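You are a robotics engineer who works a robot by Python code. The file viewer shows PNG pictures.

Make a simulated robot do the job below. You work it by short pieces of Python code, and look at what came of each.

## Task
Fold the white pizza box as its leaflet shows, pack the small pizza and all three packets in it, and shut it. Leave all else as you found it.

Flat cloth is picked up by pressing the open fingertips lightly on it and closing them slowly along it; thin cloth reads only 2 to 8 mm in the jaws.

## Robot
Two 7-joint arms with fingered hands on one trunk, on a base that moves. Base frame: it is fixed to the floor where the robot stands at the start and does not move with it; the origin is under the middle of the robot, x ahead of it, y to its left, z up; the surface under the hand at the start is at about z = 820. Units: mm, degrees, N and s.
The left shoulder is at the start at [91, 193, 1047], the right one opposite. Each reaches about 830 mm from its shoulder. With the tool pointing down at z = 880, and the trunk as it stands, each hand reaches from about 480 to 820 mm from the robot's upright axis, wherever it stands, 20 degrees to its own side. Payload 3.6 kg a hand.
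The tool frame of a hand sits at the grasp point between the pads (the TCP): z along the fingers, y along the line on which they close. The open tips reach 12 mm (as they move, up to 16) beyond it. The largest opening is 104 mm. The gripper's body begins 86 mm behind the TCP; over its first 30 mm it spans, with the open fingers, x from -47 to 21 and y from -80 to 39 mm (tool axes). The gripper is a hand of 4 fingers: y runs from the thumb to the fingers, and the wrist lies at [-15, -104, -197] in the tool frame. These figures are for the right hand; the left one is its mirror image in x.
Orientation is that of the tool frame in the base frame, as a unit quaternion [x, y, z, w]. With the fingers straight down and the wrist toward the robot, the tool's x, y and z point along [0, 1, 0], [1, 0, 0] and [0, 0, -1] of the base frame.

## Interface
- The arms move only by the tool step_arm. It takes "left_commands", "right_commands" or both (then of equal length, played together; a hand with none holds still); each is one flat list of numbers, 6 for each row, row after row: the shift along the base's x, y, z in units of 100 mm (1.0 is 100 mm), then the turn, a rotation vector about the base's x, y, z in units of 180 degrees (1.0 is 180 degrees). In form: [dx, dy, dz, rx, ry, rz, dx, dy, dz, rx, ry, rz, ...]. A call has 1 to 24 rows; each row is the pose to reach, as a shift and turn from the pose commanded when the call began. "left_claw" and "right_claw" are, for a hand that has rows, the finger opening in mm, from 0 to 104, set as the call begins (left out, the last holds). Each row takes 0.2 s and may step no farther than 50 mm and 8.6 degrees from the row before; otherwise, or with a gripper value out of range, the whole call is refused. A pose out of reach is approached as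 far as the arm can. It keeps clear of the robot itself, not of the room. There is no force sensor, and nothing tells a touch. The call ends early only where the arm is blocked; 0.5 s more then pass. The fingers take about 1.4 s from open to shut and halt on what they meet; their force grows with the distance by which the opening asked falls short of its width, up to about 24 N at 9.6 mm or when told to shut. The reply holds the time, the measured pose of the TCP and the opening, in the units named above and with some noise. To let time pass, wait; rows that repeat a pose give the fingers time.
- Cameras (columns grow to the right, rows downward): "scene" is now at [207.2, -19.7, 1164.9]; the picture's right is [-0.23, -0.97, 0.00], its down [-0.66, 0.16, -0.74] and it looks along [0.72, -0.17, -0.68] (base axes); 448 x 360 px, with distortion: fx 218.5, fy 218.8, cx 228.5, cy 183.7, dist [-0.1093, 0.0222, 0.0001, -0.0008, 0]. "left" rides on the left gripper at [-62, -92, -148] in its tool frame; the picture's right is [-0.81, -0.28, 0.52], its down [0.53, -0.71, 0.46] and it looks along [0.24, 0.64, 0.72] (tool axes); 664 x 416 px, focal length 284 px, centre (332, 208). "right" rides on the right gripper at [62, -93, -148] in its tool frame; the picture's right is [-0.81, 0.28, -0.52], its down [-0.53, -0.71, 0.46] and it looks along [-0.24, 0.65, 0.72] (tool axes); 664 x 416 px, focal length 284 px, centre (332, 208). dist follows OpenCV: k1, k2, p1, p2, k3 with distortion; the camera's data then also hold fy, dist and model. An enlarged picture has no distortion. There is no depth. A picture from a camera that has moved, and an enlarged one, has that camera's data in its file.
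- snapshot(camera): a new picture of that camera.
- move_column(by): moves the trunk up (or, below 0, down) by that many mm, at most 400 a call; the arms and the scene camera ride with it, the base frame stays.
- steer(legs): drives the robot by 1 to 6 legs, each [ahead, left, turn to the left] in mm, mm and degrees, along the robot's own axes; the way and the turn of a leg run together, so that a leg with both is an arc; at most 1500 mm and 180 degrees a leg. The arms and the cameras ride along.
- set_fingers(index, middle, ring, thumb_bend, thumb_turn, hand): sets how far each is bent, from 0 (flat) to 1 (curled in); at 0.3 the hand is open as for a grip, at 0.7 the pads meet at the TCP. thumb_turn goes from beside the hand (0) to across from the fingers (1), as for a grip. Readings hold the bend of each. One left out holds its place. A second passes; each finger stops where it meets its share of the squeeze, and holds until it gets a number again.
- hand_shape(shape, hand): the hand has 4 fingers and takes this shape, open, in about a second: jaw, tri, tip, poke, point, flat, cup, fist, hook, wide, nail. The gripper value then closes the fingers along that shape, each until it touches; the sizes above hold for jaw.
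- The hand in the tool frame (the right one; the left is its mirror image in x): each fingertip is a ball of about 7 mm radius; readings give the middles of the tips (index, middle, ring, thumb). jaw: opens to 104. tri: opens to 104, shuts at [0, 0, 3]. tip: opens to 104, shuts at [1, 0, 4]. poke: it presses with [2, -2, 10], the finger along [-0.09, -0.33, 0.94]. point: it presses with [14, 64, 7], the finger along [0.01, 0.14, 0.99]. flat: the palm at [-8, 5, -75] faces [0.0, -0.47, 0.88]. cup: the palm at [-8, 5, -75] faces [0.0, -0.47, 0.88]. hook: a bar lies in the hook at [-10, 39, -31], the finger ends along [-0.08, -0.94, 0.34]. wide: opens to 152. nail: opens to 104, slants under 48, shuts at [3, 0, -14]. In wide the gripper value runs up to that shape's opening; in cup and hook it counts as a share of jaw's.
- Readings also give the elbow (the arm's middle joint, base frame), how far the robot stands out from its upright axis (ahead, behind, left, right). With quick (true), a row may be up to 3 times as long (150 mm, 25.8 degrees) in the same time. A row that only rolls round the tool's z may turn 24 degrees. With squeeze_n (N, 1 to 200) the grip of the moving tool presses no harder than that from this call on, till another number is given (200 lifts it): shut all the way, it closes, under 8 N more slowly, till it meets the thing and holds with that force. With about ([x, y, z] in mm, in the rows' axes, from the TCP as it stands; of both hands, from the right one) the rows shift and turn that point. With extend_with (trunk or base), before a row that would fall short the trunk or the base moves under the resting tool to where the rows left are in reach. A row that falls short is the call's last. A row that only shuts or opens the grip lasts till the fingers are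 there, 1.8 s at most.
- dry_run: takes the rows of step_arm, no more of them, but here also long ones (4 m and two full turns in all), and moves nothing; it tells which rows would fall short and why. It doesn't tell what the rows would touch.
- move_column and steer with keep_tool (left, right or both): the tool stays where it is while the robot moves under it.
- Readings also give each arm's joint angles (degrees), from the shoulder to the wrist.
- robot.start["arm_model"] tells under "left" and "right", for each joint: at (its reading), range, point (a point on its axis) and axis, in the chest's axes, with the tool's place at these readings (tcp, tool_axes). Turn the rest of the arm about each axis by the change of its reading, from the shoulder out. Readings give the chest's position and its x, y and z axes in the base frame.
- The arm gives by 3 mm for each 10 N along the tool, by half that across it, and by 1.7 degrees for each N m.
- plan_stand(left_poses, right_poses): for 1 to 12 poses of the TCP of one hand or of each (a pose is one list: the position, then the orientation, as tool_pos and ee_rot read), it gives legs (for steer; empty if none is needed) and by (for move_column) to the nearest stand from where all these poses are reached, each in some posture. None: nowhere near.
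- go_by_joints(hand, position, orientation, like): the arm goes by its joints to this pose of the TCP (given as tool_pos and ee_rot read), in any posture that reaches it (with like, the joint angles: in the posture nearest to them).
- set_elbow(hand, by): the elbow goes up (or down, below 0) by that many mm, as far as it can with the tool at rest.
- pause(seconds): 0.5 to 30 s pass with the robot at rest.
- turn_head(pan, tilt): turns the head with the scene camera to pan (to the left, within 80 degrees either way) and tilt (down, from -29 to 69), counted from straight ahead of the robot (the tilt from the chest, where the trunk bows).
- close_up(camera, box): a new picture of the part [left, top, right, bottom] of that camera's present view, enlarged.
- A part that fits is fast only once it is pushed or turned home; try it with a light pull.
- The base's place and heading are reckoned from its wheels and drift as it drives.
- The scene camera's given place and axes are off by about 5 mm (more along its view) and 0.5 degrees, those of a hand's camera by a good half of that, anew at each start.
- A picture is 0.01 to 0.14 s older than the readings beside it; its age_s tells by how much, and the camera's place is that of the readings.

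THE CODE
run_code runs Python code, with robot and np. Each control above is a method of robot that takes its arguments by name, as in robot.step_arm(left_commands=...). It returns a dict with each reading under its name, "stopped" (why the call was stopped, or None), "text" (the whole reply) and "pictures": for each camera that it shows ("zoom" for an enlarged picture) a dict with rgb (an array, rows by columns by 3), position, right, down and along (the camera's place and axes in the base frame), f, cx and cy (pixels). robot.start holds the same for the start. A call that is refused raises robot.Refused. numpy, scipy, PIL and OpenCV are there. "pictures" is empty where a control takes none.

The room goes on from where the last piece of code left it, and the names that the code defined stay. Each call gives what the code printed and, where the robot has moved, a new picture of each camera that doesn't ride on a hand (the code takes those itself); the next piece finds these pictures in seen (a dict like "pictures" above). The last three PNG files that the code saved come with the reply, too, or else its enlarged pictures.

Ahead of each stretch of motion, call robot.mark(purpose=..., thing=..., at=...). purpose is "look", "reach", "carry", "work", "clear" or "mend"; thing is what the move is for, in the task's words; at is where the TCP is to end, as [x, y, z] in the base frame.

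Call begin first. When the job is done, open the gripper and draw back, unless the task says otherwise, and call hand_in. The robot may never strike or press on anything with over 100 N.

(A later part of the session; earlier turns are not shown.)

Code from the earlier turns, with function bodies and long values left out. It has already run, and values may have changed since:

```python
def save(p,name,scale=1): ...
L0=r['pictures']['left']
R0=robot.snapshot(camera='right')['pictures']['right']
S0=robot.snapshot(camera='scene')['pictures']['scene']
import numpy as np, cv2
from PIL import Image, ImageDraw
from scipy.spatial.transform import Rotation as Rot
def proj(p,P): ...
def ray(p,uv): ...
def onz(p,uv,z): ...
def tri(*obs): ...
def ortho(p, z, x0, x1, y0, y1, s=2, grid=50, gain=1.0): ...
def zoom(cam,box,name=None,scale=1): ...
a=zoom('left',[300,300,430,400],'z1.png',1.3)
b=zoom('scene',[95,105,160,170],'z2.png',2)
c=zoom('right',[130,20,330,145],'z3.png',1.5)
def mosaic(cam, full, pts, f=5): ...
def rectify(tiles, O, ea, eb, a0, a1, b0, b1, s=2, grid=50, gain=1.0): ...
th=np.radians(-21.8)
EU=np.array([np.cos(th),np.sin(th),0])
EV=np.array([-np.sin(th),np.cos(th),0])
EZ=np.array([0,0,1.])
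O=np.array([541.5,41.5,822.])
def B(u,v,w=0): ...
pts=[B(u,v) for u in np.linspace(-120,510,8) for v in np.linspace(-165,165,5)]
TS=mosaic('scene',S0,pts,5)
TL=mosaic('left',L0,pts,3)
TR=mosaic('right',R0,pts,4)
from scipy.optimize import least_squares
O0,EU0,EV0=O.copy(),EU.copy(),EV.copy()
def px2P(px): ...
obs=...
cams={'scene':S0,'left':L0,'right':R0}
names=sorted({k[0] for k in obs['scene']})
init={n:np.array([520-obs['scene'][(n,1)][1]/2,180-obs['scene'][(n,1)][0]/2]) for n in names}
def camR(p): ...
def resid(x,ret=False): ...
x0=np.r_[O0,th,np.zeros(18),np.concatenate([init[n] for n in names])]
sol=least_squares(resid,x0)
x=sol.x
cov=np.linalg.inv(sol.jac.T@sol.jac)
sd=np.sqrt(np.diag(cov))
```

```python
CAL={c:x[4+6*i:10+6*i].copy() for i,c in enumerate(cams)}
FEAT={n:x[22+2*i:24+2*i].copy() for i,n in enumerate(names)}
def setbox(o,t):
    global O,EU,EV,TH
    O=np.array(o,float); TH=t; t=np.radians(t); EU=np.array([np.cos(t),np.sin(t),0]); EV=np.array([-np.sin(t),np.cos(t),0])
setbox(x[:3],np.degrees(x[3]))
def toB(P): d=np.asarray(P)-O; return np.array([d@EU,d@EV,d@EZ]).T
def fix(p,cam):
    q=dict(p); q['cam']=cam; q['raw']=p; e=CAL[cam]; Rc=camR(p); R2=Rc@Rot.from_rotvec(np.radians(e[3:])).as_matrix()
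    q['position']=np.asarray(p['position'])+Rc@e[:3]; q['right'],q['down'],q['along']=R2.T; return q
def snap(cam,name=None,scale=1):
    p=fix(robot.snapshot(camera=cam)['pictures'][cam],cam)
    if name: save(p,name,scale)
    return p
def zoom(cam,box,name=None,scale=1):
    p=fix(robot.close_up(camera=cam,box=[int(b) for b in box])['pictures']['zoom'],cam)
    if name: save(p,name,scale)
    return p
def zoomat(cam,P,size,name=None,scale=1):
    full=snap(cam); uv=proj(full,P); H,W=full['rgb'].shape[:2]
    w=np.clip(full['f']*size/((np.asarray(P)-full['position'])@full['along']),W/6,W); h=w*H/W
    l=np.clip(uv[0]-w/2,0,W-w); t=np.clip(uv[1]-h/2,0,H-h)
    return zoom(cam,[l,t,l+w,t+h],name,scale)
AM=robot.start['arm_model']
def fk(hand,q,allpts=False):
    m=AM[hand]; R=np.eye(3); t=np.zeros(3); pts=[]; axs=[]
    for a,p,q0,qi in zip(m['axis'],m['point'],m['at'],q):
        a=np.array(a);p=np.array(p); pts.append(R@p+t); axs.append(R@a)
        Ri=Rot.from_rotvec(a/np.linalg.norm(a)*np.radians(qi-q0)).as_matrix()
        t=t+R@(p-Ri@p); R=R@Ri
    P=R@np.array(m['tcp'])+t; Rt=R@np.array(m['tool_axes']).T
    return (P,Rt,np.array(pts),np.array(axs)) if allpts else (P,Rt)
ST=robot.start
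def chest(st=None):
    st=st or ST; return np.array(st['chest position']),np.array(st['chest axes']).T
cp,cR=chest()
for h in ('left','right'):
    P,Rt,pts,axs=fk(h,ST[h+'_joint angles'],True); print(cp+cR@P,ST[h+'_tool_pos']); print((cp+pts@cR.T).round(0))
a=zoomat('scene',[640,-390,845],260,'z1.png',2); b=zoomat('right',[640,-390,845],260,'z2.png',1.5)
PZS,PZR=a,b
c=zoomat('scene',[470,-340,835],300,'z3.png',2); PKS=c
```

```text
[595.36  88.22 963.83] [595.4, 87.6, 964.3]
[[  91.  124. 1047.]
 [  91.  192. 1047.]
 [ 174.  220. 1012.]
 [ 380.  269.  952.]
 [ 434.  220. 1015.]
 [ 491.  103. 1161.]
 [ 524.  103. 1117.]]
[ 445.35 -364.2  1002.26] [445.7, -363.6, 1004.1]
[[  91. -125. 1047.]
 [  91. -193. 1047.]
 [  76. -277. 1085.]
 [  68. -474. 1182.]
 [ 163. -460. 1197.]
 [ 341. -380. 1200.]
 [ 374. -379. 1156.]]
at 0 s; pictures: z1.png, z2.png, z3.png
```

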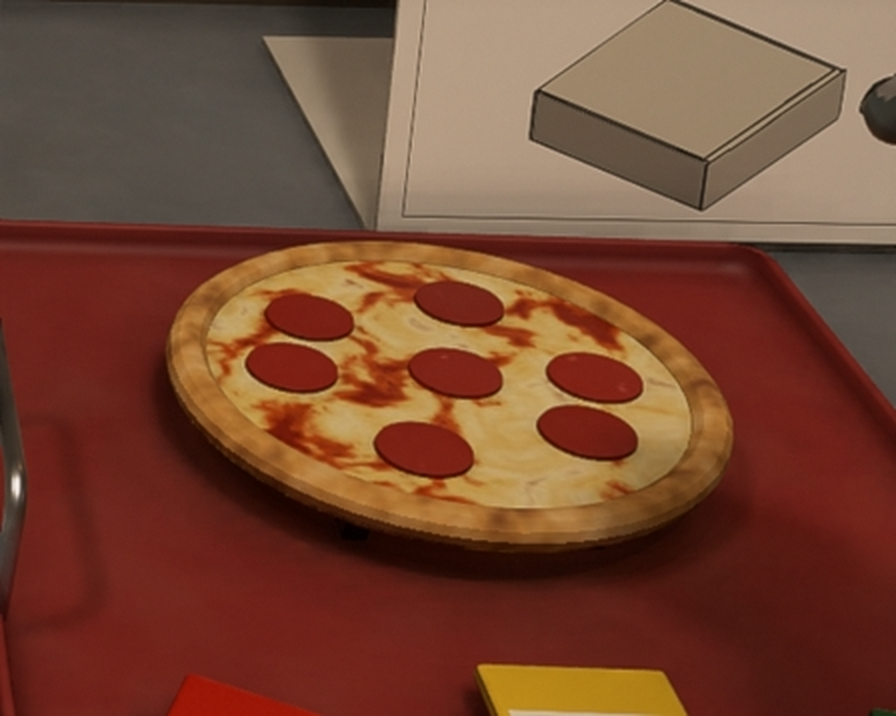

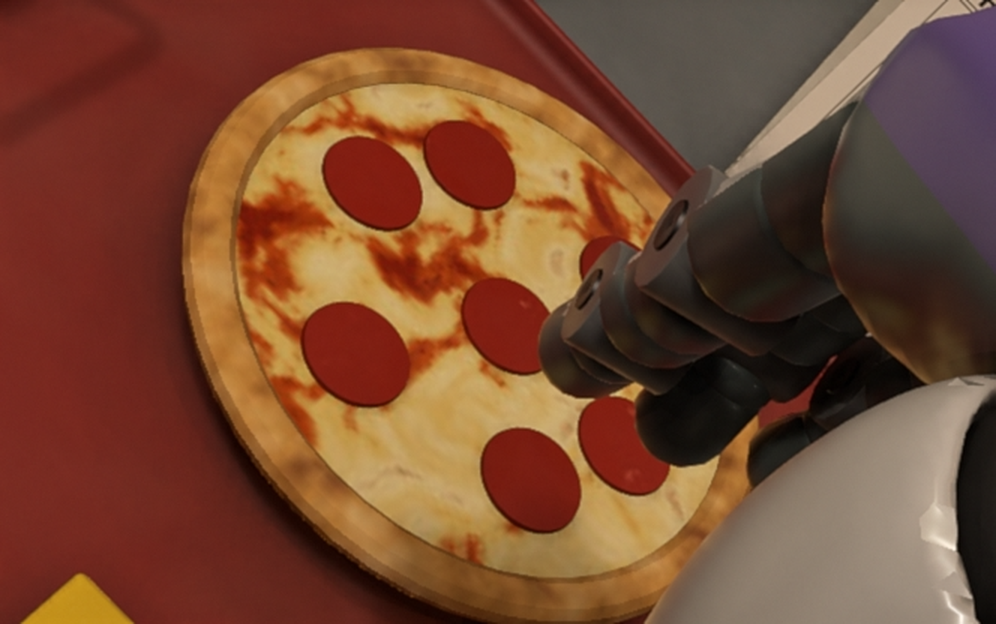

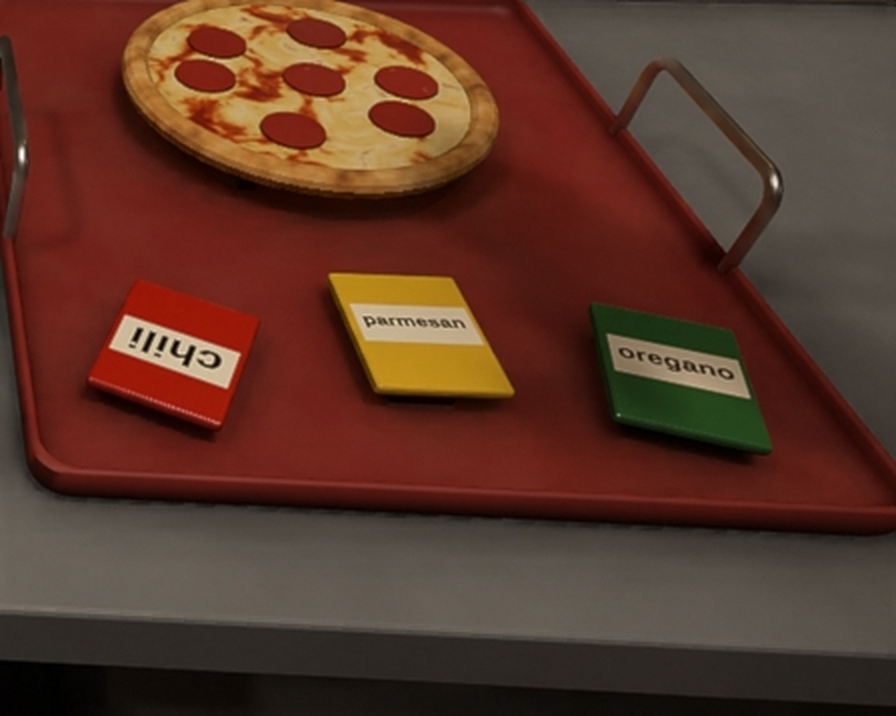

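```python
for a,b in (((309,317),(469,165)),((292,367),(371,183)),((424,448),(356,354)),((587,432),(531,480))):
    print(tri((PZS,np.array(a)/2),(PZR,np.array(b)/1.5)))
PKR=zoomat('right',[480,-300,835],260,'z1.png',1.5)
def top(tiles,z,x0,x1,y0,y1,s=2,grid=50,gain=1.2): return rectify(tiles,[0,0,z],[1,0,0],[0,1,0],x0,x1,y0,y1,s,grid,gain)
top([PZS],860,520,760,-510,-260,3).save('o1.png')
S1=snap('scene')
for uv in ((0,612),(890,653)): print(onz(PKS,np.array(uv)/2,820.5))
```

```text
(array([ 674.18, -363.83,  849.68]), [0.1, 0.1])
(array([ 647.3 , -342.86,  850.23]), [0.1, 0.1])
(array([ 597.47, -358.86,  850.21]), [0.0, 0.0])
(array([ 594.12, -411.54,  849.83]), [0.1, 0.1])
[ 410.95 -148.88  820.5 ]
[ 330.92 -416.    820.5 ]
at 0 s; pictures: z1.png, o1.png
```

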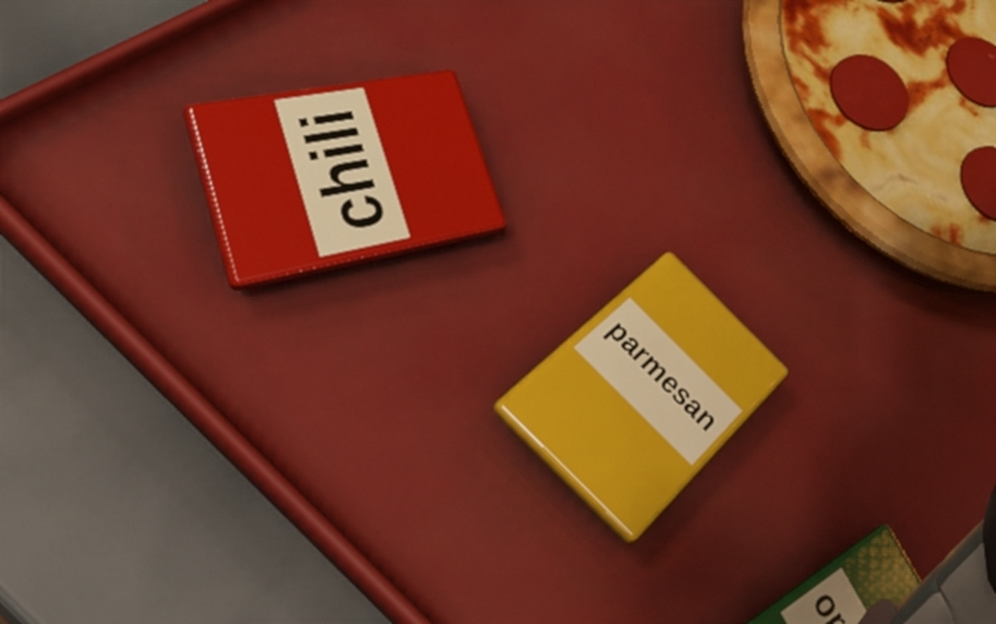

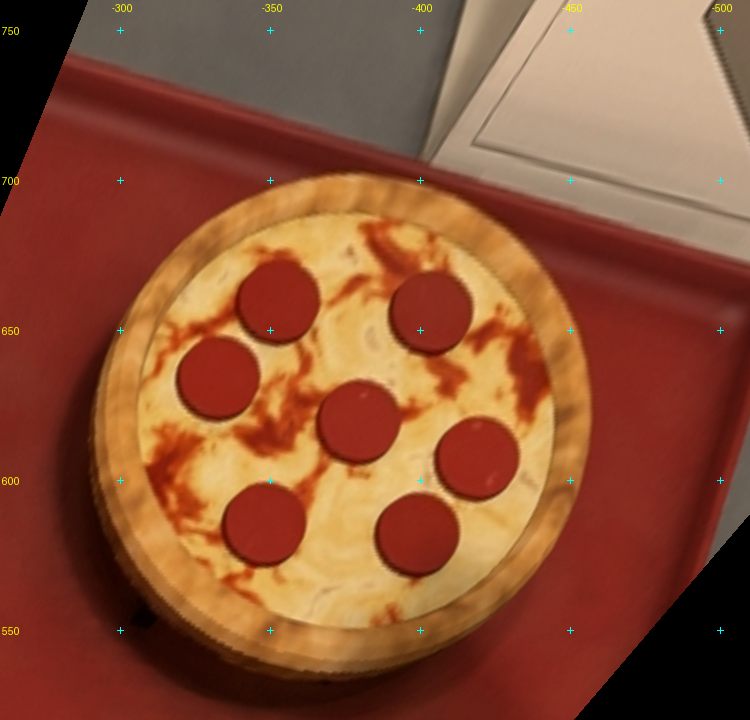

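```python
RB=np.array([[0,1,0],[1,0,0],[0,0,-1.]]).T
def ori(yaw=0,pitch=0,roll=0):
    # yaw of tool y from box u; pitch: fingers lean toward +y; roll: fingers lean toward tool +x
    return Rot.from_euler('z',TH+yaw,degrees=True).as_matrix()@RB@Rot.from_euler('x',-pitch,degrees=True).as_matrix()@Rot.from_euler('y',roll,degrees=True).as_matrix()
def ik(hand,P,R,q0,cp,cR,it=60,pull=0.0):
    Pc=cR.T@(P-cp); Rc=cR.T@R; rg=np.array(AM[hand]['range']); q=np.array(q0,float); mid=rg.mean(1); half=(rg[:,1]-rg[:,0])/2
    for i in range(it):
        p,Rt,pts,axs=fk(hand,q,True)
        e=np.r_[(Pc-p)/200,Rot.from_matrix(Rc@Rt.T).as_rotvec()]
        J=np.r_[np.cross(axs,p-pts).T/200,axs.T]
        Ji=J.T@np.linalg.inv(J@J.T+1e-3*np.eye(6))
        dq=Ji@e
        if pull and i<it-10: dq+=(np.eye(7)-Ji@J)@(-pull*((q-mid)/half)**5)
        n=np.abs(dq).max()
        if n>0.3: dq*=0.3/n
        q=np.clip(q+np.degrees(dq),rg[:,0],rg[:,1])
        if not pull and np.linalg.norm(e)<1e-4: break
    p,Rt,pts,axs=fk(hand,q,True)
    err=np.linalg.norm(Pc-p)+200*np.linalg.norm(Rot.from_matrix(Rc@Rt.T).as_rotvec())
    return q,err,np.minimum(q-rg[:,0],rg[:,1]-q).min(),cp+cR@pts[3]
def stance(u,v,dh=0,dz=0):
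    cp0,cR0=chest(robot.start); Rz=Rot.from_euler('z',TH+dh,degrees=True).as_matrix(); b=B(u,v); b[2]=dz
    return b+Rz@(cp0-[-3.2,0,0]),Rz@cR0
qn=[57,90,-10,90,100,-50,30]
tests=[('left',(105,135,5),(-90,20,0)),('left',(105,70,50),(-90,20,0)),('right',(105,-135,5),(90,20,0)),('right',(105,-70,50),(90,20,0)),('right',(105,-20,5),(45,0,0)),('left',(105,20,5),(-45,0,0)),
 ('left',(-40,110,30),(0,0,0)),('left',(-40,110,30),(-60,0,0)),('left',(250,110,30),(-45,0,0)),('left',(300,120,5),(-50,20,0)),('right',(-100,0,0),(0,60,0)),('right',(-60,0,50),(0,20,0)),('right',(0,-50,40),(0,0,0)),('right',(0,-50,40),(0,-30,0)),('right',(84,-472,10),(0,0,0))]
for st in ((-450,0),(-500,0),(-450,-60),(-400,0)):
    cp,cR=stance(*st); print(st)
    for h,p,o in tests:
        q,e,m,el=ik(h,B(*p),ori(*o),qn if h=='right' else np.array(qn),cp,cR,pull=0.3)
        print('  ',h,p,o,q.round(0),round(e,1),round(m),toB(el).round(0))
```

```text
(-450, 0)
   left (105, 135, 5) (-90, 20, 0) [ 87.  42. -39.  82. 110. -81. -64.] 0.0 34 [-149.  386.   90.]
   left (105, 70, 50) (-90, 20, 0) [ 93.  36. -42.  86. 107. -78. -53.] 0.0 37 [-122.  362.  103.]
   right (105, -135, 5) (90, 20, 0) [ 87.  42. -39.  82. 110. -81. -64.] 0.0 34 [-149. -386.   89.]
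   right (105, -70, 50) (90, 20, 0) [ 93.  36. -42.  86. 107. -78. -52.] 0.0 37 [-122. -362.  103.]
   right (105, -20, 5) (45, 0, 0) [105.  35. -67. 106.  63. -70.  22.] 0.0 38 [ -98. -350.  138.]
   left (105, 20, 5) (-45, 0, 0) [105.  35. -67. 106.  63. -70.  22.] 0.0 38 [-98. 349. 138.]
   left (-40, 110, 30) (0, 0, 0) [-25. 134.  60. 144.  57. -77. 108.] 43.7 0 [-143.  397.  329.]
   left (-40, 110, 30) (-60, 0, 0) [ 94.  62. -54. 137.  80. -69.  10.] 0.0 7 [-205.  458.  152.]
   left (250, 110, 30) (-45, 0, 0) [110.  26. -56.  63.  74. -70. -16.] 0.0 45 [-71. 307. 160.]
   left (300, 120, 5) (-50, 20, 0) [ 99.  21. -35.  50.  80. -59. -46.] 0.0 44 [-79. 290. 113.]
   right (-100, 0, 0) (0, 60, 0) [ -66.  147.   61.  132.   58.  115. -172.] 632.5 0 [ -88. -342.  155.]
   right (-60, 0, 50) (0, 20, 0) [ -46.  147.   76.  144.   43. -115.  132.] 210.1 0 [ -81. -339.  259.]
   right (0, -50, 40) (0, 0, 0) [-32. 147.  70. 135.  62. -80. 107.] 0.0 0 [ -98. -342.  322.]
   right (0, -50, 40) (0, -30, 0) [131.  33. -90. 111.  89. -90.  78.] 0.0 25 [ -81. -340.  252.]
   right (84, -472, 10) (0, 0, 0) [ 59.  82. -19.  96.  77. -59.  10.] 0.0 48 [-309. -500.  185.]
(-500, 0)
   left (105, 135, 5) (-90, 20, 0) [ 95.  34. -42.  63. 108. -85. -71.] 0.0 30 [-161.  350.  107.]
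   left (105, 70, 50) (-90, 20, 0) [100.  29. -44.  69. 106. -82. -60.] 0.0 33 [-143.  327.  120.]
   right (105, -135, 5) (90, 20, 0) [ 95.  34. -42.  64. 108. -85. -71.] 0.0 30 [-161. -350.  107.]
   right (105, -70, 50) (90, 20, 0) [100.  29. -44.  69. 106. -82. -60.] 0.0 33 [-143. -328.  120.]
   right (105, -20, 5) (45, 0, 0) [105.  30. -65.  93.  65. -68.  12.] 0.0 47 [-135. -325.  138.]
   left (105, 20, 5) (-45, 0, 0) [105.  30. -65.  93.  65. -68.  12.] 0.0 47 [-135.  325.  138.]
   left (-40, 110, 30) (0, 0, 0) [-27. 135.  61. 138.  58. -72. 100.] 0.0 6 [-188.  395.  323.]
   left (-40, 110, 30) (-60, 0, 0) [-23. 124.  53. 126.  96. -35.   4.] 0.0 18 [-233.  439.  311.]
   left (250, 110, 30) (-45, 0, 0) [116.  12. -50.  33.  72. -69. -34.] 0.0 31 [-97. 237. 191.]
   left (300, 120, 5) (-50, 20, 0) [116.   7. -32.   6.  86. -58. -72.] 20.9 4 [-94. 215. 197.]
   right (-100, 0, 0) (0, 60, 0) [ -66.  147.   63.  142.   99.  115. -127.] 410.6 0 [-138. -341.  156.]
   right (-60, 0, 50) (0, 20, 0) [ -49.  147.   80.  143.   37. -111.  118.] 129.9 0 [-129. -339.  245.]
   right (0, -50, 40) (0, 0, 0) [-33. 147.  70. 125.  62. -76.  98.] 0.0 0 [-145. -341.  314.]
   right (0, -50, 40) (0, -30, 0) [130.  30. -89.  99.  88. -90.  69.] 0.0 25 [-122. -323.  249.]
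   right (84, -472, 10) (0, 0, 0) [ 80.  71. -33.  84.  72. -65.   5.] 0.0 50 [-306. -482.  157.]
(-450, -60)
   left (105, 135, 5) (-90, 20, 0) [ 88.  46. -38.  76. 114. -86. -71.] 0.0 29 [-161.  345.  101.]
   left (105, 70, 50) (-90, 20, 0) [ 92.  42. -40.  83. 111. -82. -59.] 0.0 33 [-139.  328.  110.]
   right (105, -135, 5) (90, 20, 0) [ 88.  36. -42.  85. 105. -76. -58.] 0.0 39 [-133. -421.   81.]
   right (105, -70, 50) (90, 20, 0) [ 95.  30. -46.  87. 102. -74. -47.] 0.0 41 [-103. -390.  100.]
   right (105, -20, 5) (45, 0, 0) [107.  26. -71. 102.  59. -70.  28.] 0.0 42 [ -74. -363.  142.]
   left (105, 20, 5) (-45, 0, 0) [101.  44. -63. 108.  67. -69.  14.] 0.0 36 [-128.  329.  136.]
   left (-40, 110, 30) (0, 0, 0) [-12. 120.  45. 144.  55. -69.  97.] 69.3 0 [-212.  391.  328.]
   left (-40, 110, 30) (-60, 0, 0) [ 80.  72. -38. 135.  89. -67.  -4.] 0.0 9 [-260.  424.  159.]
   left (250, 110, 30) (-45, 0, 0) [109.  31. -53.  61.  78. -72. -24.] 0.0 43 [-83. 274. 160.]
   left (300, 120, 5) (-50, 20, 0) [100.  24. -30.  44.  82. -64. -55.] 0.0 42 [-82. 246. 121.]
   right (-100, 0, 0) (0, 60, 0) [ -66.  147.   65.  130.   60.  115. -172.] 679.6 0 [ -88. -401.  157.]
   right (-60, 0, 50) (0, 20, 0) [ -44.  147.   76.  144.   51. -115.  144.] 302.4 0 [ -82. -399.  269.]
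   right (0, -50, 40) (0, 0, 0) [-41. 147.  81. 130.  61. -90. 108.] 96.4 0 [ -84. -399.  283.]
   right (0, -50, 40) (0, -30, 0) [132.  23. -91. 105.  89. -89.  82.] 0.0 26 [ -59. -347.  258.]
   right (84, -472, 10) (0, 0, 0) [ 64.  79. -24. 106.  69. -62.  22.] 0.0 38 [-299. -557.  176.]
(-400, 0)
   left (105, 135, 5) (-90, 20, 0) [ 79.  48. -35.  96. 110. -77. -59.] 0.0 38 [-136.  414.   81.]
   left (105, 70, 50) (-90, 20, 0) [ 88.  43. -40. 101. 107. -74. -46.] 0.0 41 [-101.  390.   93.]
   right (105, -135, 5) (90, 20, 0) [ 79.  48. -35.  96. 110. -77. -59.] 0.0 38 [-136. -414.   81.]
   right (105, -70, 50) (90, 20, 0) [ 88.  43. -40. 101. 107. -74. -46.] 0.0 41 [-100. -390.   93.]
   right (105, -20, 5) (45, 0, 0) [-37. 142.  65. 118.  68. -42.  47.] 0.0 5 [ -52. -364.  291.]
   left (105, 20, 5) (-45, 0, 0) [-37. 142.  65. 118.  68. -42.  47.] 0.0 5 [-52. 364. 291.]
   left (-40, 110, 30) (0, 0, 0) [-21. 133.  60. 144.  58. -81. 116.] 150.8 0 [-103.  402.  339.]
   left (-40, 110, 30) (-60, 0, 0) [ 89.  67. -49. 144.  78. -69.  16.] 29.8 0 [-179.  470.  154.]
   left (250, 110, 30) (-45, 0, 0) [107.  35. -59.  82.  75. -70.  -5.] 0.0 45 [-45. 351. 153.]
   left (300, 120, 5) (-50, 20, 0) [ 91.  31. -38.  72.  79. -57. -33.] 0.0 54 [-64. 337.  86.]
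   right (-100, 0, 0) (0, 60, 0) [ -66.  147.   55.  131.   45.  115. -172.] 633.8 0 [ -40. -343.  153.]
   right (-60, 0, 50) (0, 20, 0) [ -39.  147.   71.  144.   52. -115.  152.] 316.2 0 [ -37. -340.  290.]
   right (0, -50, 40) (0, 0, 0) [-31. 147.  72. 144.  63. -86. 116.] 13.7 0 [ -48. -340.  325.]
   right (0, -50, 40) (0, -30, 0) [-31. 147.  71. 122.  97. -75.  86.] 0.0 0 [ -50. -341.  328.]
   right (84, -472, 10) (0, 0, 0) [ 55. 102. -33. 105.  90. -38.  14.] 0.0 39 [-300. -501.  281.]
at 0 s; pictures: none, as the robot has not moved
```

```python
L1=snap('left')
print(onz(L1,(125,390),0),onz(L1,(125,390),300), onz(L1,(254,98),820.5), onz(L1,(195,415),820.5))
top([S1,L1],0,-200,1500,-600,1100,0.5,100,1.6).save('o1.png')
zoom('left',[60,300,240,416],'z1.png')
print(toB([-3.2,0.1,0]), B(-520,0))
```

```text
[1179.61 2061.34    0.  ] [ 996.35 1510.32  300.  ] [1205.41  208.38  820.5 ] [595.34 390.49 820.5 ]
[-493.37 -242.61 -822.91] [ 63.47 234.88 822.91]
at 0 s; pictures: o1.png, z1.png
```

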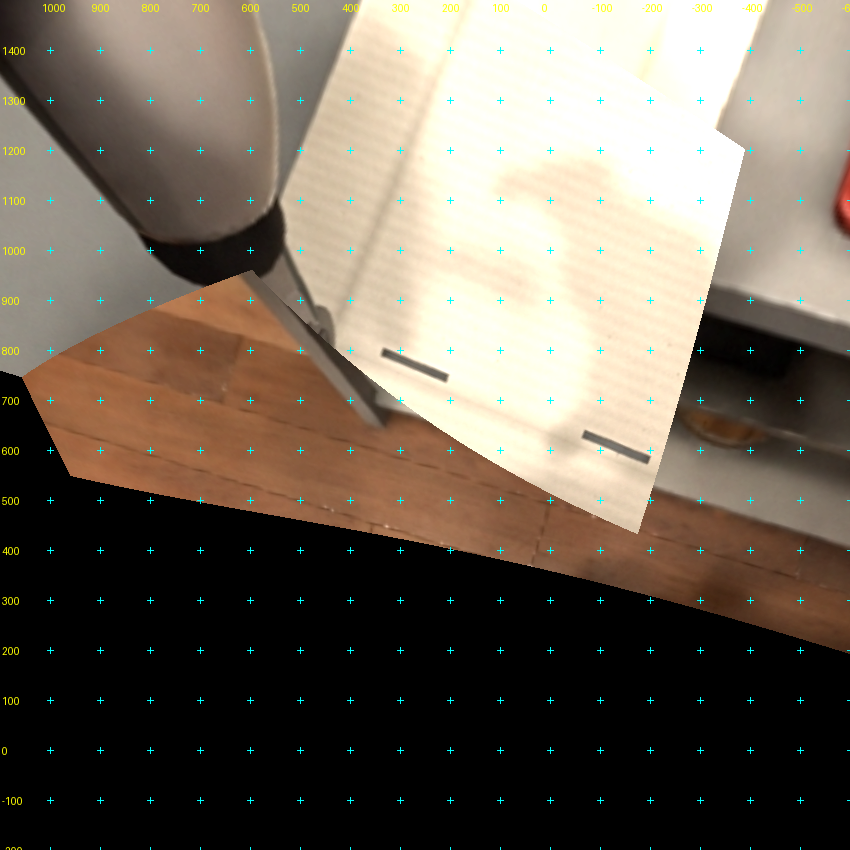

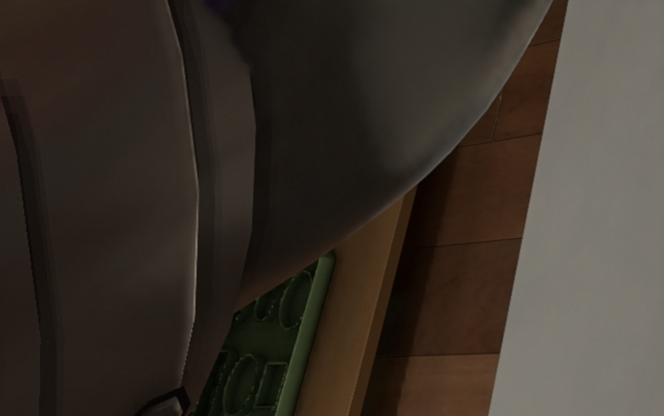

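```python
def upd(r):
    global ST
    ST=r
    if r.get('stopped'): print('STOPPED',r['stopped'])
    return r
tg=B(-510,0); d=tg[:2]-np.array([-3.2,0.1]); t=np.radians(TH-0.1)
V=np.array([[np.sin(t)/t,-(1-np.cos(t))/t],[(1-np.cos(t))/t,np.sin(t)/t]]); al=np.linalg.solve(V,d); print(al)
robot.mark(purpose='reach',thing='pizza box',at=B(85,88,141).tolist())
r=upd(robot.steer(legs=[[float(al[0]),float(al[1]),float(np.degrees(t))]])); print(r['text'])
r=upd(robot.turn_head(pan=0,tilt=45)); print(r['text'])
```

```text
[ 30.19 242.84]
t: 2.9
left_tool_pos: [658.4, 91.8, 963.3]
left_ee_rot: [0.829, 0.559, 0.001, 0.001]
left_grip_width: 103.8
left_shape: jaw
left_bend: [0.3, 0.3, 0.3, 0.3, 0.97]
left_fingertips: [[-6.5, 57.8, 3.3], [11.1, 58.5, 4.1], [27.2, 59.2, 0.3], [0.2, -59.0, 1.5]]
left_joint angles: [102.8, 17.3, -35.0, 101.4, 33.5, -115.2, 41.2]
left_elbow: [527.1, 338.8, 951.6]
right_tool_pos: [349.6, -271.9, 1003.5]
right_ee_rot: [0.829, 0.559, 0.0, 0.001]
right_grip_width: 103.3
right_shape: jaw
right_bend: [0.3, 0.3, 0.3, 0.3, 0.97]
right_fingertips: [[5.9, 58.1, 3.6], [-10.9, 59.2, 3.6], [-27.7, 59.5, 0.8], [0.3, -59.6, 1.8]]
right_joint angles: [57.3, 116.2, -7.6, 120.9, 102.0, -57.3, 29.2]
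right_elbow: [-40.7, -231.6, 1181.2]
trunk travel left (down, up): [-275.0, 261.0]
robot x, y, heading: [71.6, 234.3, -21.9]
stands out: [671.0, 288.0, 339.0, 550.0]
chest position: [141.8, 204.7, 1058.2]
chest axes: [[0.7549, -0.3051, -0.5805], [0.375, 0.927, 0.0004], [0.538, -0.218, 0.8143]]
head pan, tilt: [-13.3, 42.7]
t: 4.0
left_tool_pos: [657.9, 91.3, 964.2]
left_ee_rot: [0.829, 0.559, 0.001, 0.001]
left_grip_width: 103.8
left_shape: jaw
left_bend: [0.3, 0.3, 0.3, 0.3, 0.97]
left_fingertips: [[-6.5, 57.8, 3.3], [11.1, 58.5, 4.1], [27.2, 59.2, 0.3], [0.2, -59.0, 1.5]]
left_joint angles: [102.8, 17.3, -35.0, 101.4, 33.5, -115.2, 41.2]
left_elbow: [527.1, 338.8, 951.6]
right_tool_pos: [350.0, -272.3, 1002.5]
right_ee_rot: [0.829, 0.559, 0.0, 0.001]
right_grip_width: 103.3
right_shape: jaw
right_bend: [0.3, 0.3, 0.3, 0.3, 0.97]
right_fingertips: [[5.9, 58.1, 3.6], [-10.9, 59.2, 3.6], [-27.7, 59.5, 0.8], [0.3, -59.6, 1.8]]
right_joint angles: [57.3, 116.2, -7.6, 120.9, 102.0, -57.3, 29.1]
right_elbow: [-40.7, -231.6, 1181.2]
trunk travel left (down, up): [-275.0, 261.0]
robot x, y, heading: [71.7, 234.6, -21.9]
stands out: [671.0, 288.0, 340.0, 550.0]
chest position: [142.5, 206.7, 1057.6]
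chest axes: [[0.7548, -0.3054, -0.5806], [0.3751, 0.927, 0.0], [0.5382, -0.2178, 0.8142]]
head pan, tilt: [0.0, 45.1]
at 4 s; pictures: scene
```

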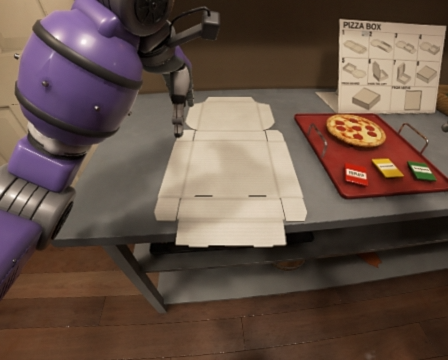

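```python
zoom('scene',[385,25,448,85],'z1.png',2)
zoom('scene',[335,25,448,115],'z2.png',2)
S1=snap('scene')
pts=[B(u,v) for u in np.linspace(-120,510,8) for v in np.linspace(-165,165,5)]
TS=mosaic('scene',S1,pts,5)
rectify(TS,O,EU,EV,-130,520,-180,180,2,gain=1.15).save('oa.png')
L1=snap('left'); TL=mosaic('left',L1,pts,3); R1=snap('right'); TR=mosaic('right',R1,pts,4)
```

```text
at 4 s; pictures: z1.png, z2.png, oa.png
```

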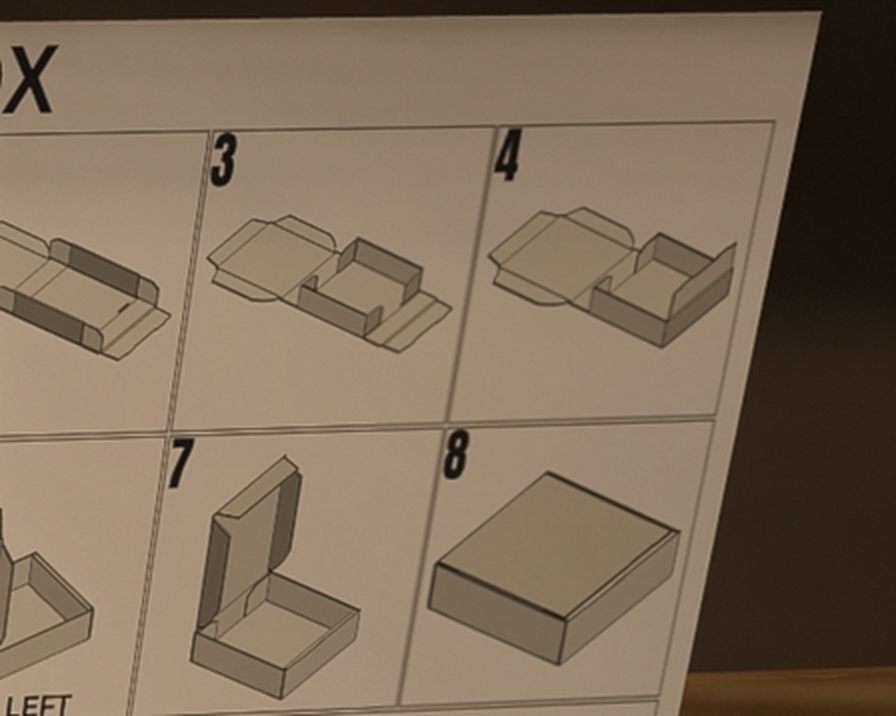

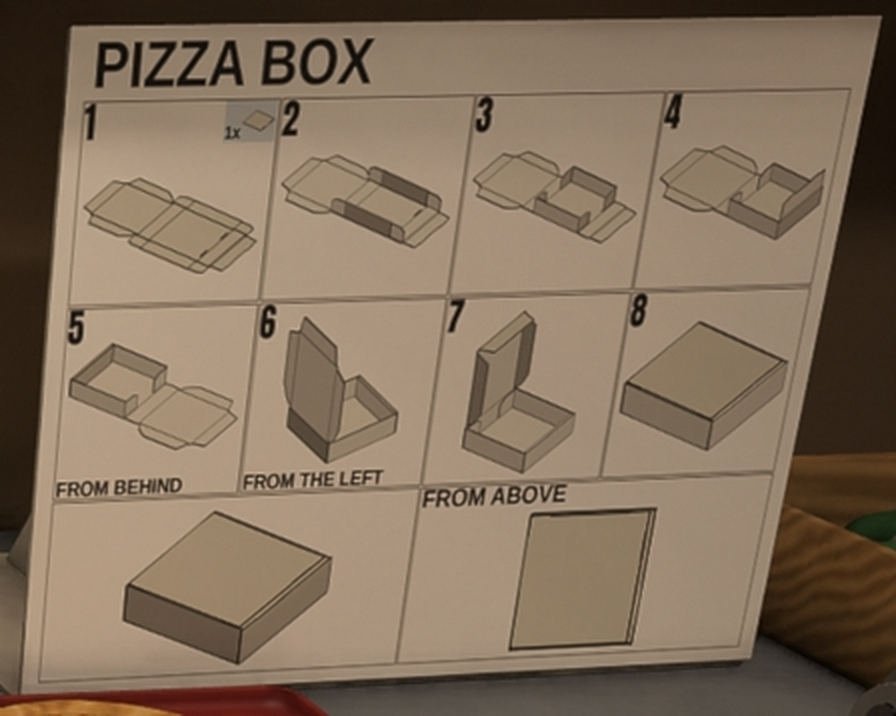

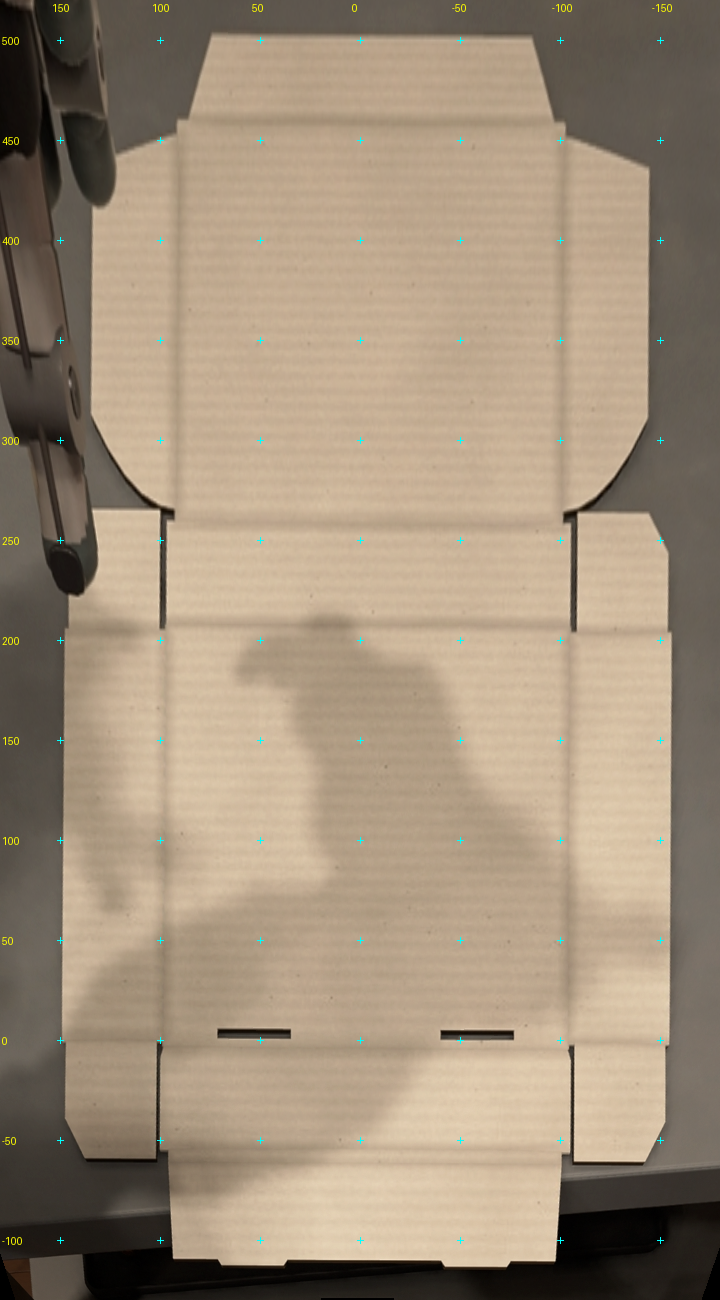

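```python
rectify(TL,O,EU,EV,-130,520,-180,180,2,gain=1.15).save('ob.png');rectify(TR,O,EU,EV,-130,520,-180,180,2,gain=1.15).save('oc.png'); save(L1,'l.png',1.5)
```

```text
at 4 s; pictures: ob.png, oc.png, l.png
```

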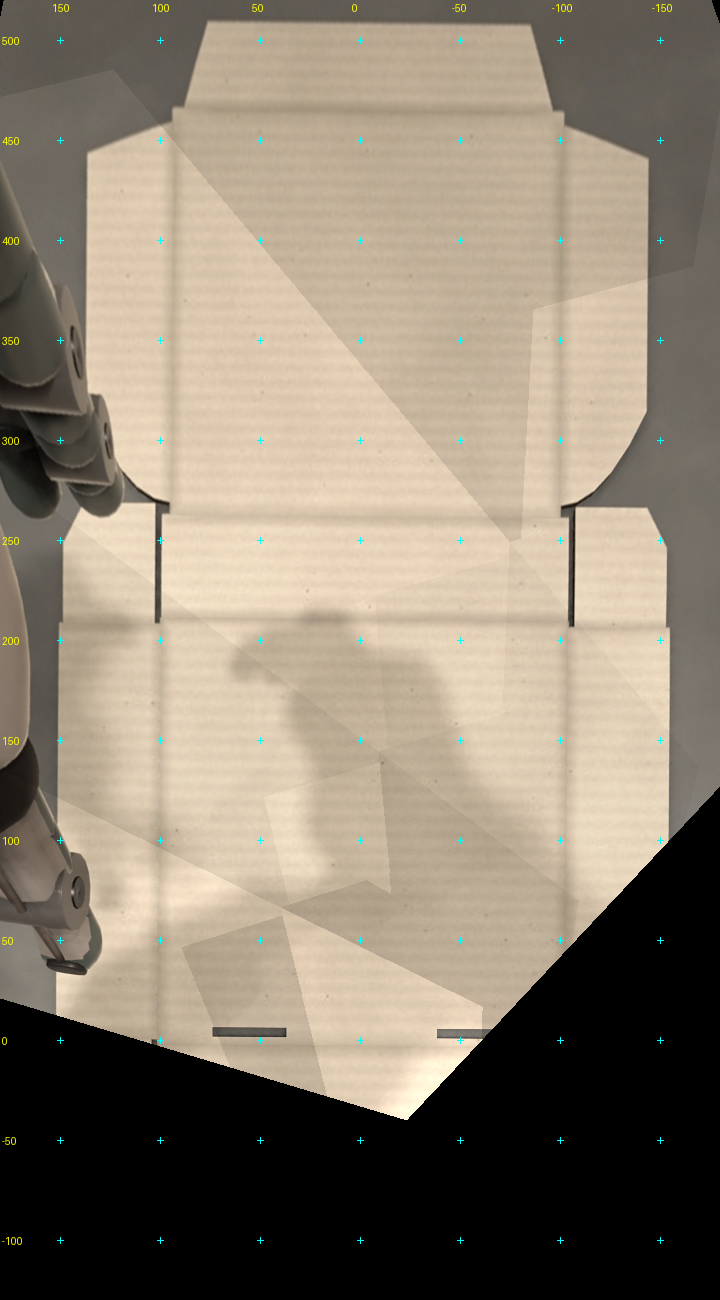

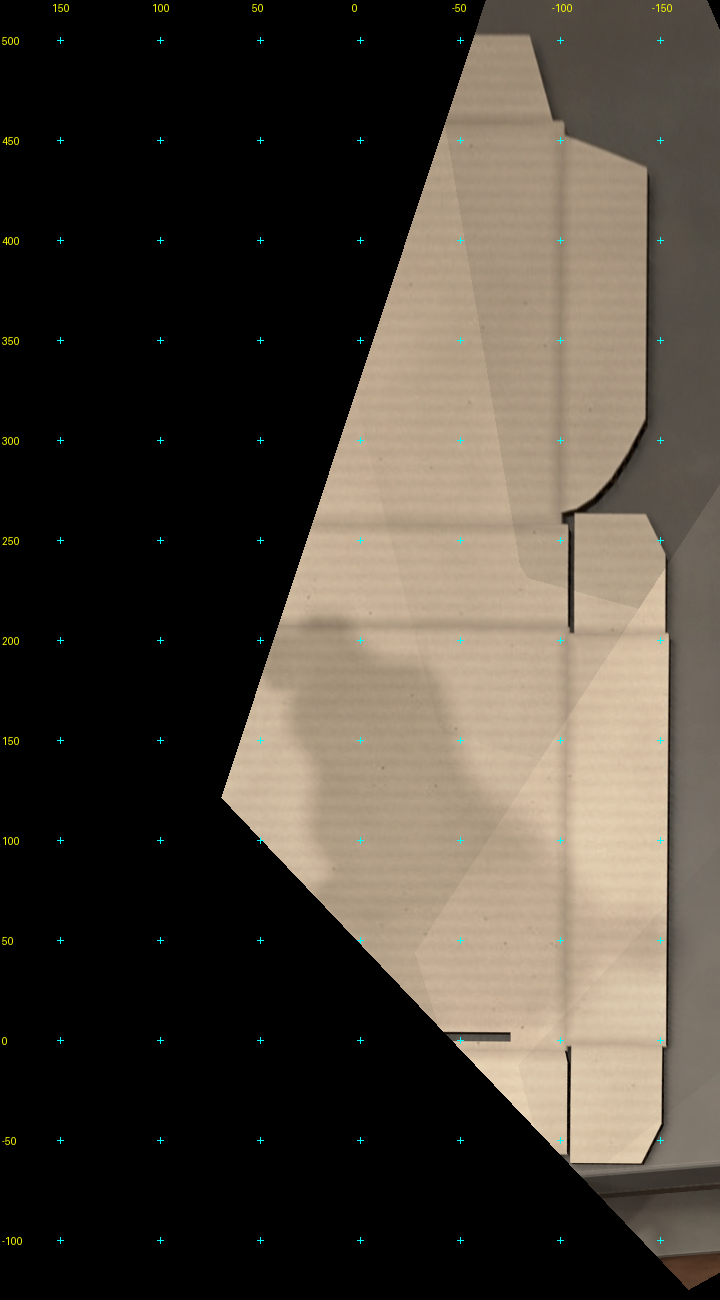

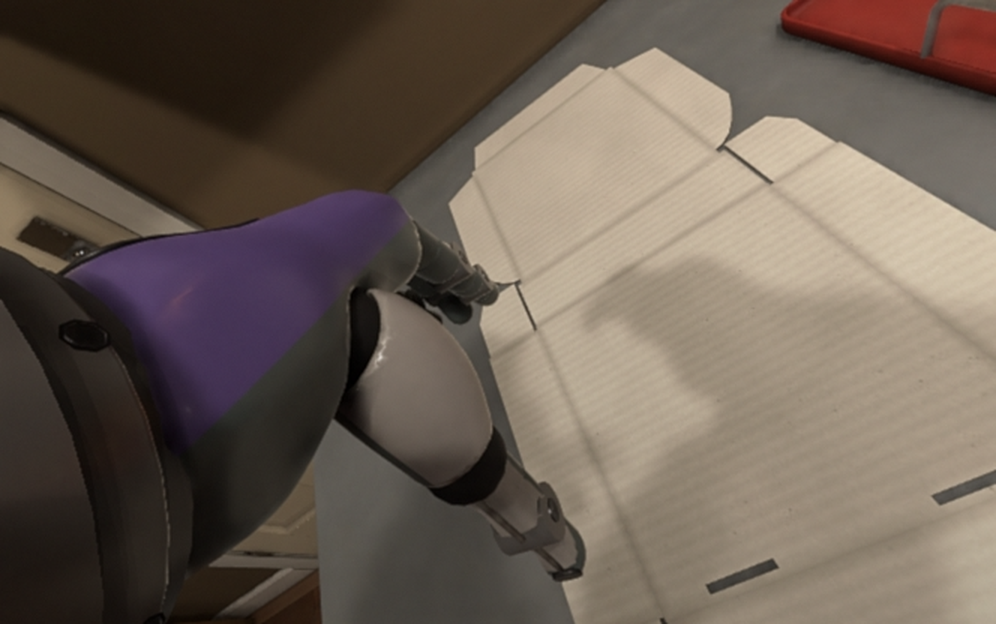

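```python
setbox(O-3*EU-2*EV,TH-0.3)
from scipy.spatial.transform import Slerp
def pose(h,st=None):
    st=st or ST; return np.array(st[h+'_tool_pos'],float),Rot.from_quat(st[h+'_ee_rot']).as_matrix()
CMD={h:pose(h) for h in ('left','right')}
def sync(*hs):
    for h in hs or ('left','right'): CMD[h]=pose(h)
def ang(Ra,Rb): return np.degrees(np.linalg.norm(Rot.from_matrix(Rb@Ra.T).as_rotvec()))
def seg(a,b,n):
    rv=Rot.from_matrix(b[1]@a[1].T).as_rotvec()
    return [(a[0]+(b[0]-a[0])*t,Rot.from_rotvec(rv*t).as_matrix()@a[1]) for t in np.arange(1,n+1)/n]
def path(h,wps,step=45,turn=8.2,start=None):
    # wps: (P,R) or (P,R,step)
    cur=start or CMD[h]; out=[]
    for w in wps:
        s=w[2] if len(w)>2 else step
        n=max(1,int(np.ceil(max(np.linalg.norm(w[0]-cur[0])/s,ang(cur[1],w[1])/turn)-1e-6)))
        out+=seg(cur,w[:2],n); cur=w[:2]
    return out
def rows(h,ps):
    P0,R0=CMD[h]; o=[]
    for P,R in ps: o+=list((P-P0)/100)+list(Rot.from_matrix(R@R0.T).as_rotvec()/np.pi)
    return [float(v) for v in o]
def stretch(h,ps,n):
    # resample a path to n rows
    if len(ps)==n: return ps
    al=[CMD[h]]+ps; out=[]
    for t in np.arange(1,n+1)/n*len(ps):
        i=min(int(np.floor(t-1e-9)),len(ps)-1); f=t-i; a,b=al[i],al[i+1]
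        out.append((a[0]+(b[0]-a[0])*f,Rot.from_rotvec(Rot.from_matrix(b[1]@a[1].T).as_rotvec()*f).as_matrix()@a[1]))
    return out
def tips(h,st=None):
    st=st or ST; P,R=pose(h,st); return toB(P+np.array(st[h+'_fingertips'])@R.T)
def status(hs=('left','right')):
    for h in hs:
        P,R=pose(h); print(h,'tcp',toB(P).round(1),'err',(toB(P)-toB(CMD[h][0])).round(1),round(ang(R,CMD[h][1]),1),'w',ST[h+'_grip_width'],'q',np.round(ST[h+'_joint angles']),'elb',toB(ST[h+'_elbow']).round(0))
        print('   tips',tips(h).round(1).tolist())
def go(L=None,R=None,lc=None,rc=None,pad='stretch',dry=False,quiet=False,**kw):
    ps={h:p for h,p in (('left',L),('right',R)) if p}
    n=max(len(p) for p in ps.values())
    for h in ps: ps[h]=stretch(h,ps[h],n) if pad=='stretch' else ps[h]+[ps[h][-1]]*(n-len(ps[h]))
    if dry:
        idx=np.unique(np.linspace(0,n-1,min(n,24)).round().astype(int))
        r=robot.dry_run(**{h+'_commands':rows(h,[ps[h][i] for i in idx]) for h in ps}); print(n,'rows;',r['text']); return r
    k=int(np.ceil(n/24)); b=np.linspace(0,n,k+1).round().astype(int)
    for i in range(k):
        a={h+'_commands':rows(h,ps[h][b[i]:b[i+1]]) for h in ps}
        if i==0:
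            if lc is not None: a['left_claw']=lc
            if rc is not None: a['right_claw']=rc
        r=upd(robot.step_arm(**a,**kw))
        for h in ps: CMD[h]=ps[h][b[i+1]-1]
        extra=[l for l in r['text'].split('\n') if not any(l.startswith(s) for s in ('t:','left_','right_','trunk t','robot x','stands','chest','head'))]
        if extra: print(extra)
        if r['stopped']: break
    if not quiet: status(list(ps))
    return r
def simq(h,ps,pull=0.02):
    cp,cR=chest(); q=np.array(ST[h+'_joint angles']); w=(99,0)
    for P,R in ps:
        q,e,m,el=ik(h,P,R,q,cp,cR,it=20,pull=pull); w=(min(w[0],m),max(w[1],e))
    print(h,'end q',q.round(0),'min margin',round(w[0]),'max err',round(w[1],1),'elbow',toB(el).round(0))
robot.mark(purpose='reach',thing='left side wall of the pizza box',at=B(130,150,50).tolist())
upd(robot.hand_shape(shape='nail',hand='left')); upd(robot.hand_shape(shape='nail',hand='right'))
print(ST['left_fingertips'],ST['left_bend'],ST['left_grip_width'],ST['right_fingertips'])
Lp=path('left',[(B(130,135,50),ori(-90,12))]); Rp=path('right',[(B(55,-30,50),ori(80,0))])
go(Lp,Rp,dry=True); simq('left',Lp); simq('right',Rp)
```

```text
[[0.4, 58.1, 2.3], [9.4, -3.2, -47.0], [24.8, -7.0, -56.3], [-0.1, -59.7, 2.0]] [0.3, 0.93, 0.95, 0.3, 0.97] 103.8 [[0.9, 58.5, 3.4], [-9.5, -4.4, -41.8], [-25.5, -6.5, -50.0], [0.3, -59.6, 1.8]]
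12 rows; every row is in reach
left fingertips at the last pose, as now bent (base frame): [[692.0, 61.0, 883.0], [727.0, 122.0, 918.0], [744.0, 121.0, 926.0], [736.0, 167.0, 859.0]]
right fingertips at the last pose, as now bent (base frame): [[611.0, 40.0, 870.0], [586.0, -18.0, 915.0], [598.0, -29.0, 923.0], [549.0, -60.0, 871.0]]
left end q [106.  23. -36.  50.  92. -96. -70.] min margin 6 max err 0.0 elbow [-134.  303.  148.]
right end q [-36. 147.  67.  88. 130. -47. -41.] min margin 0 max err 0.0 elbow [-150. -336.  300.]
at 6 s; pictures: scene
```

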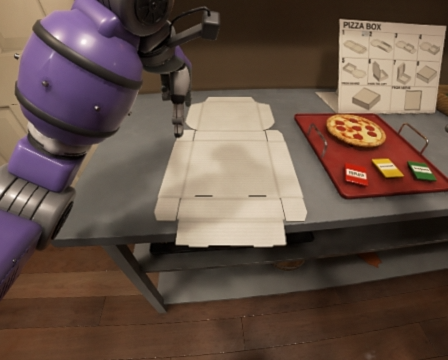

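```python
def gbj(h,P,R,like=None):
    a=dict(hand=h,position=[float(v) for v in P],orientation=[float(v) for v in Rot.from_matrix(R).as_quat()])
    if like is not None: a['like']=[float(v) for v in like]
    r=upd(robot.go_by_joints(**a)); CMD[h]=(np.array(P,float),R); status([h]); return r
cp,cR=chest()
q,e,m,el=ik('right',B(50,-90,125),ori(70,0),[100,40,-50,90,95,-80,-30],cp,cR,pull=0.1); print(q,e,m,toB(el))
robot.mark(purpose='reach',thing='base of the pizza box',at=B(55,-30,30).tolist())
gbj('right',B(50,-90,125),ori(70,0),q)
robot.mark(purpose='reach',thing='left side wall of the pizza box',at=B(130,135,40).tolist())
go(path('left',[(B(130,135,40),ori(-90,12))]),path('right',[(B(55,-30,30),ori(80,0))]),lc=40,rc=40)
print(ST['left_fingertips'],ST['left_bend'],ST['right_fingertips'])
Lc=snap('left','l.png',1.5)
a=zoomat('scene',B(130,135,50),130,'z1.png',2); b=zoomat('scene',B(55,-30,40),130,'z2.png',2)
```

```text
[116.2   40.6  -57.81  93.15  96.04 -81.29 -18.56] 3.966325581502242e-13 33.71186105164223 [-162.33 -371.74  197.6 ]
right tcp [ 49.  -89.4 124.8] err [-1.   0.6 -0.2] 0.3 w 103.9 q [115.  40. -57.  93.  95. -82. -18.] elb [-161. -369.  192.]
   tips [[69.2, -34.8, 123.6], [56.5, -96.3, 171.8], [70.7, -104.5, 179.4], [28.2, -146.1, 122.6]]
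["left joints allow a turn about the tool's z of: [20.0, -210.0]", "right joints allow a turn about the tool's z of: [210.0, -80.0]"]
left tcp [129.3 135.   39.5] err [-0.7  0.  -0.5] 0.2 w 40.5 q [103.  20. -28.  50.  85. -99. -71.] elb [-134.  292.  132.]
   tips [[128.8, 111.3, 58.1], [138.9, 148.0, 84.7], [153.8, 153.6, 92.0], [128.5, 165.2, 48.7]]
right tcp [ 56.6 -28.   29.3] err [ 1.6  2.  -0.7] 0.3 w 40.4 q [107.  32. -62.  89.  91. -75. -29.] elb [-144. -331.  150.]
   tips [[59.0, -0.9, 43.8], [65.1, -33.4, 76.3], [80.5, -38.9, 84.0], [51.0, -56.1, 44.7]]
[[-0.5, 27.1, -13.2], [9.4, -3.2, -47.0], [24.3, -7.2, -55.3], [-0.9, -27.6, -15.3]] [0.65, 0.93, 0.95, 0.43, 1.0] [[2.4, 27.1, -14.6], [-9.3, -4.0, -47.0], [-25.4, -6.8, -54.7], [0.6, -28.7, -15.3]]
at 12 s; pictures: scene, l.png, z1.png, z2.png
```

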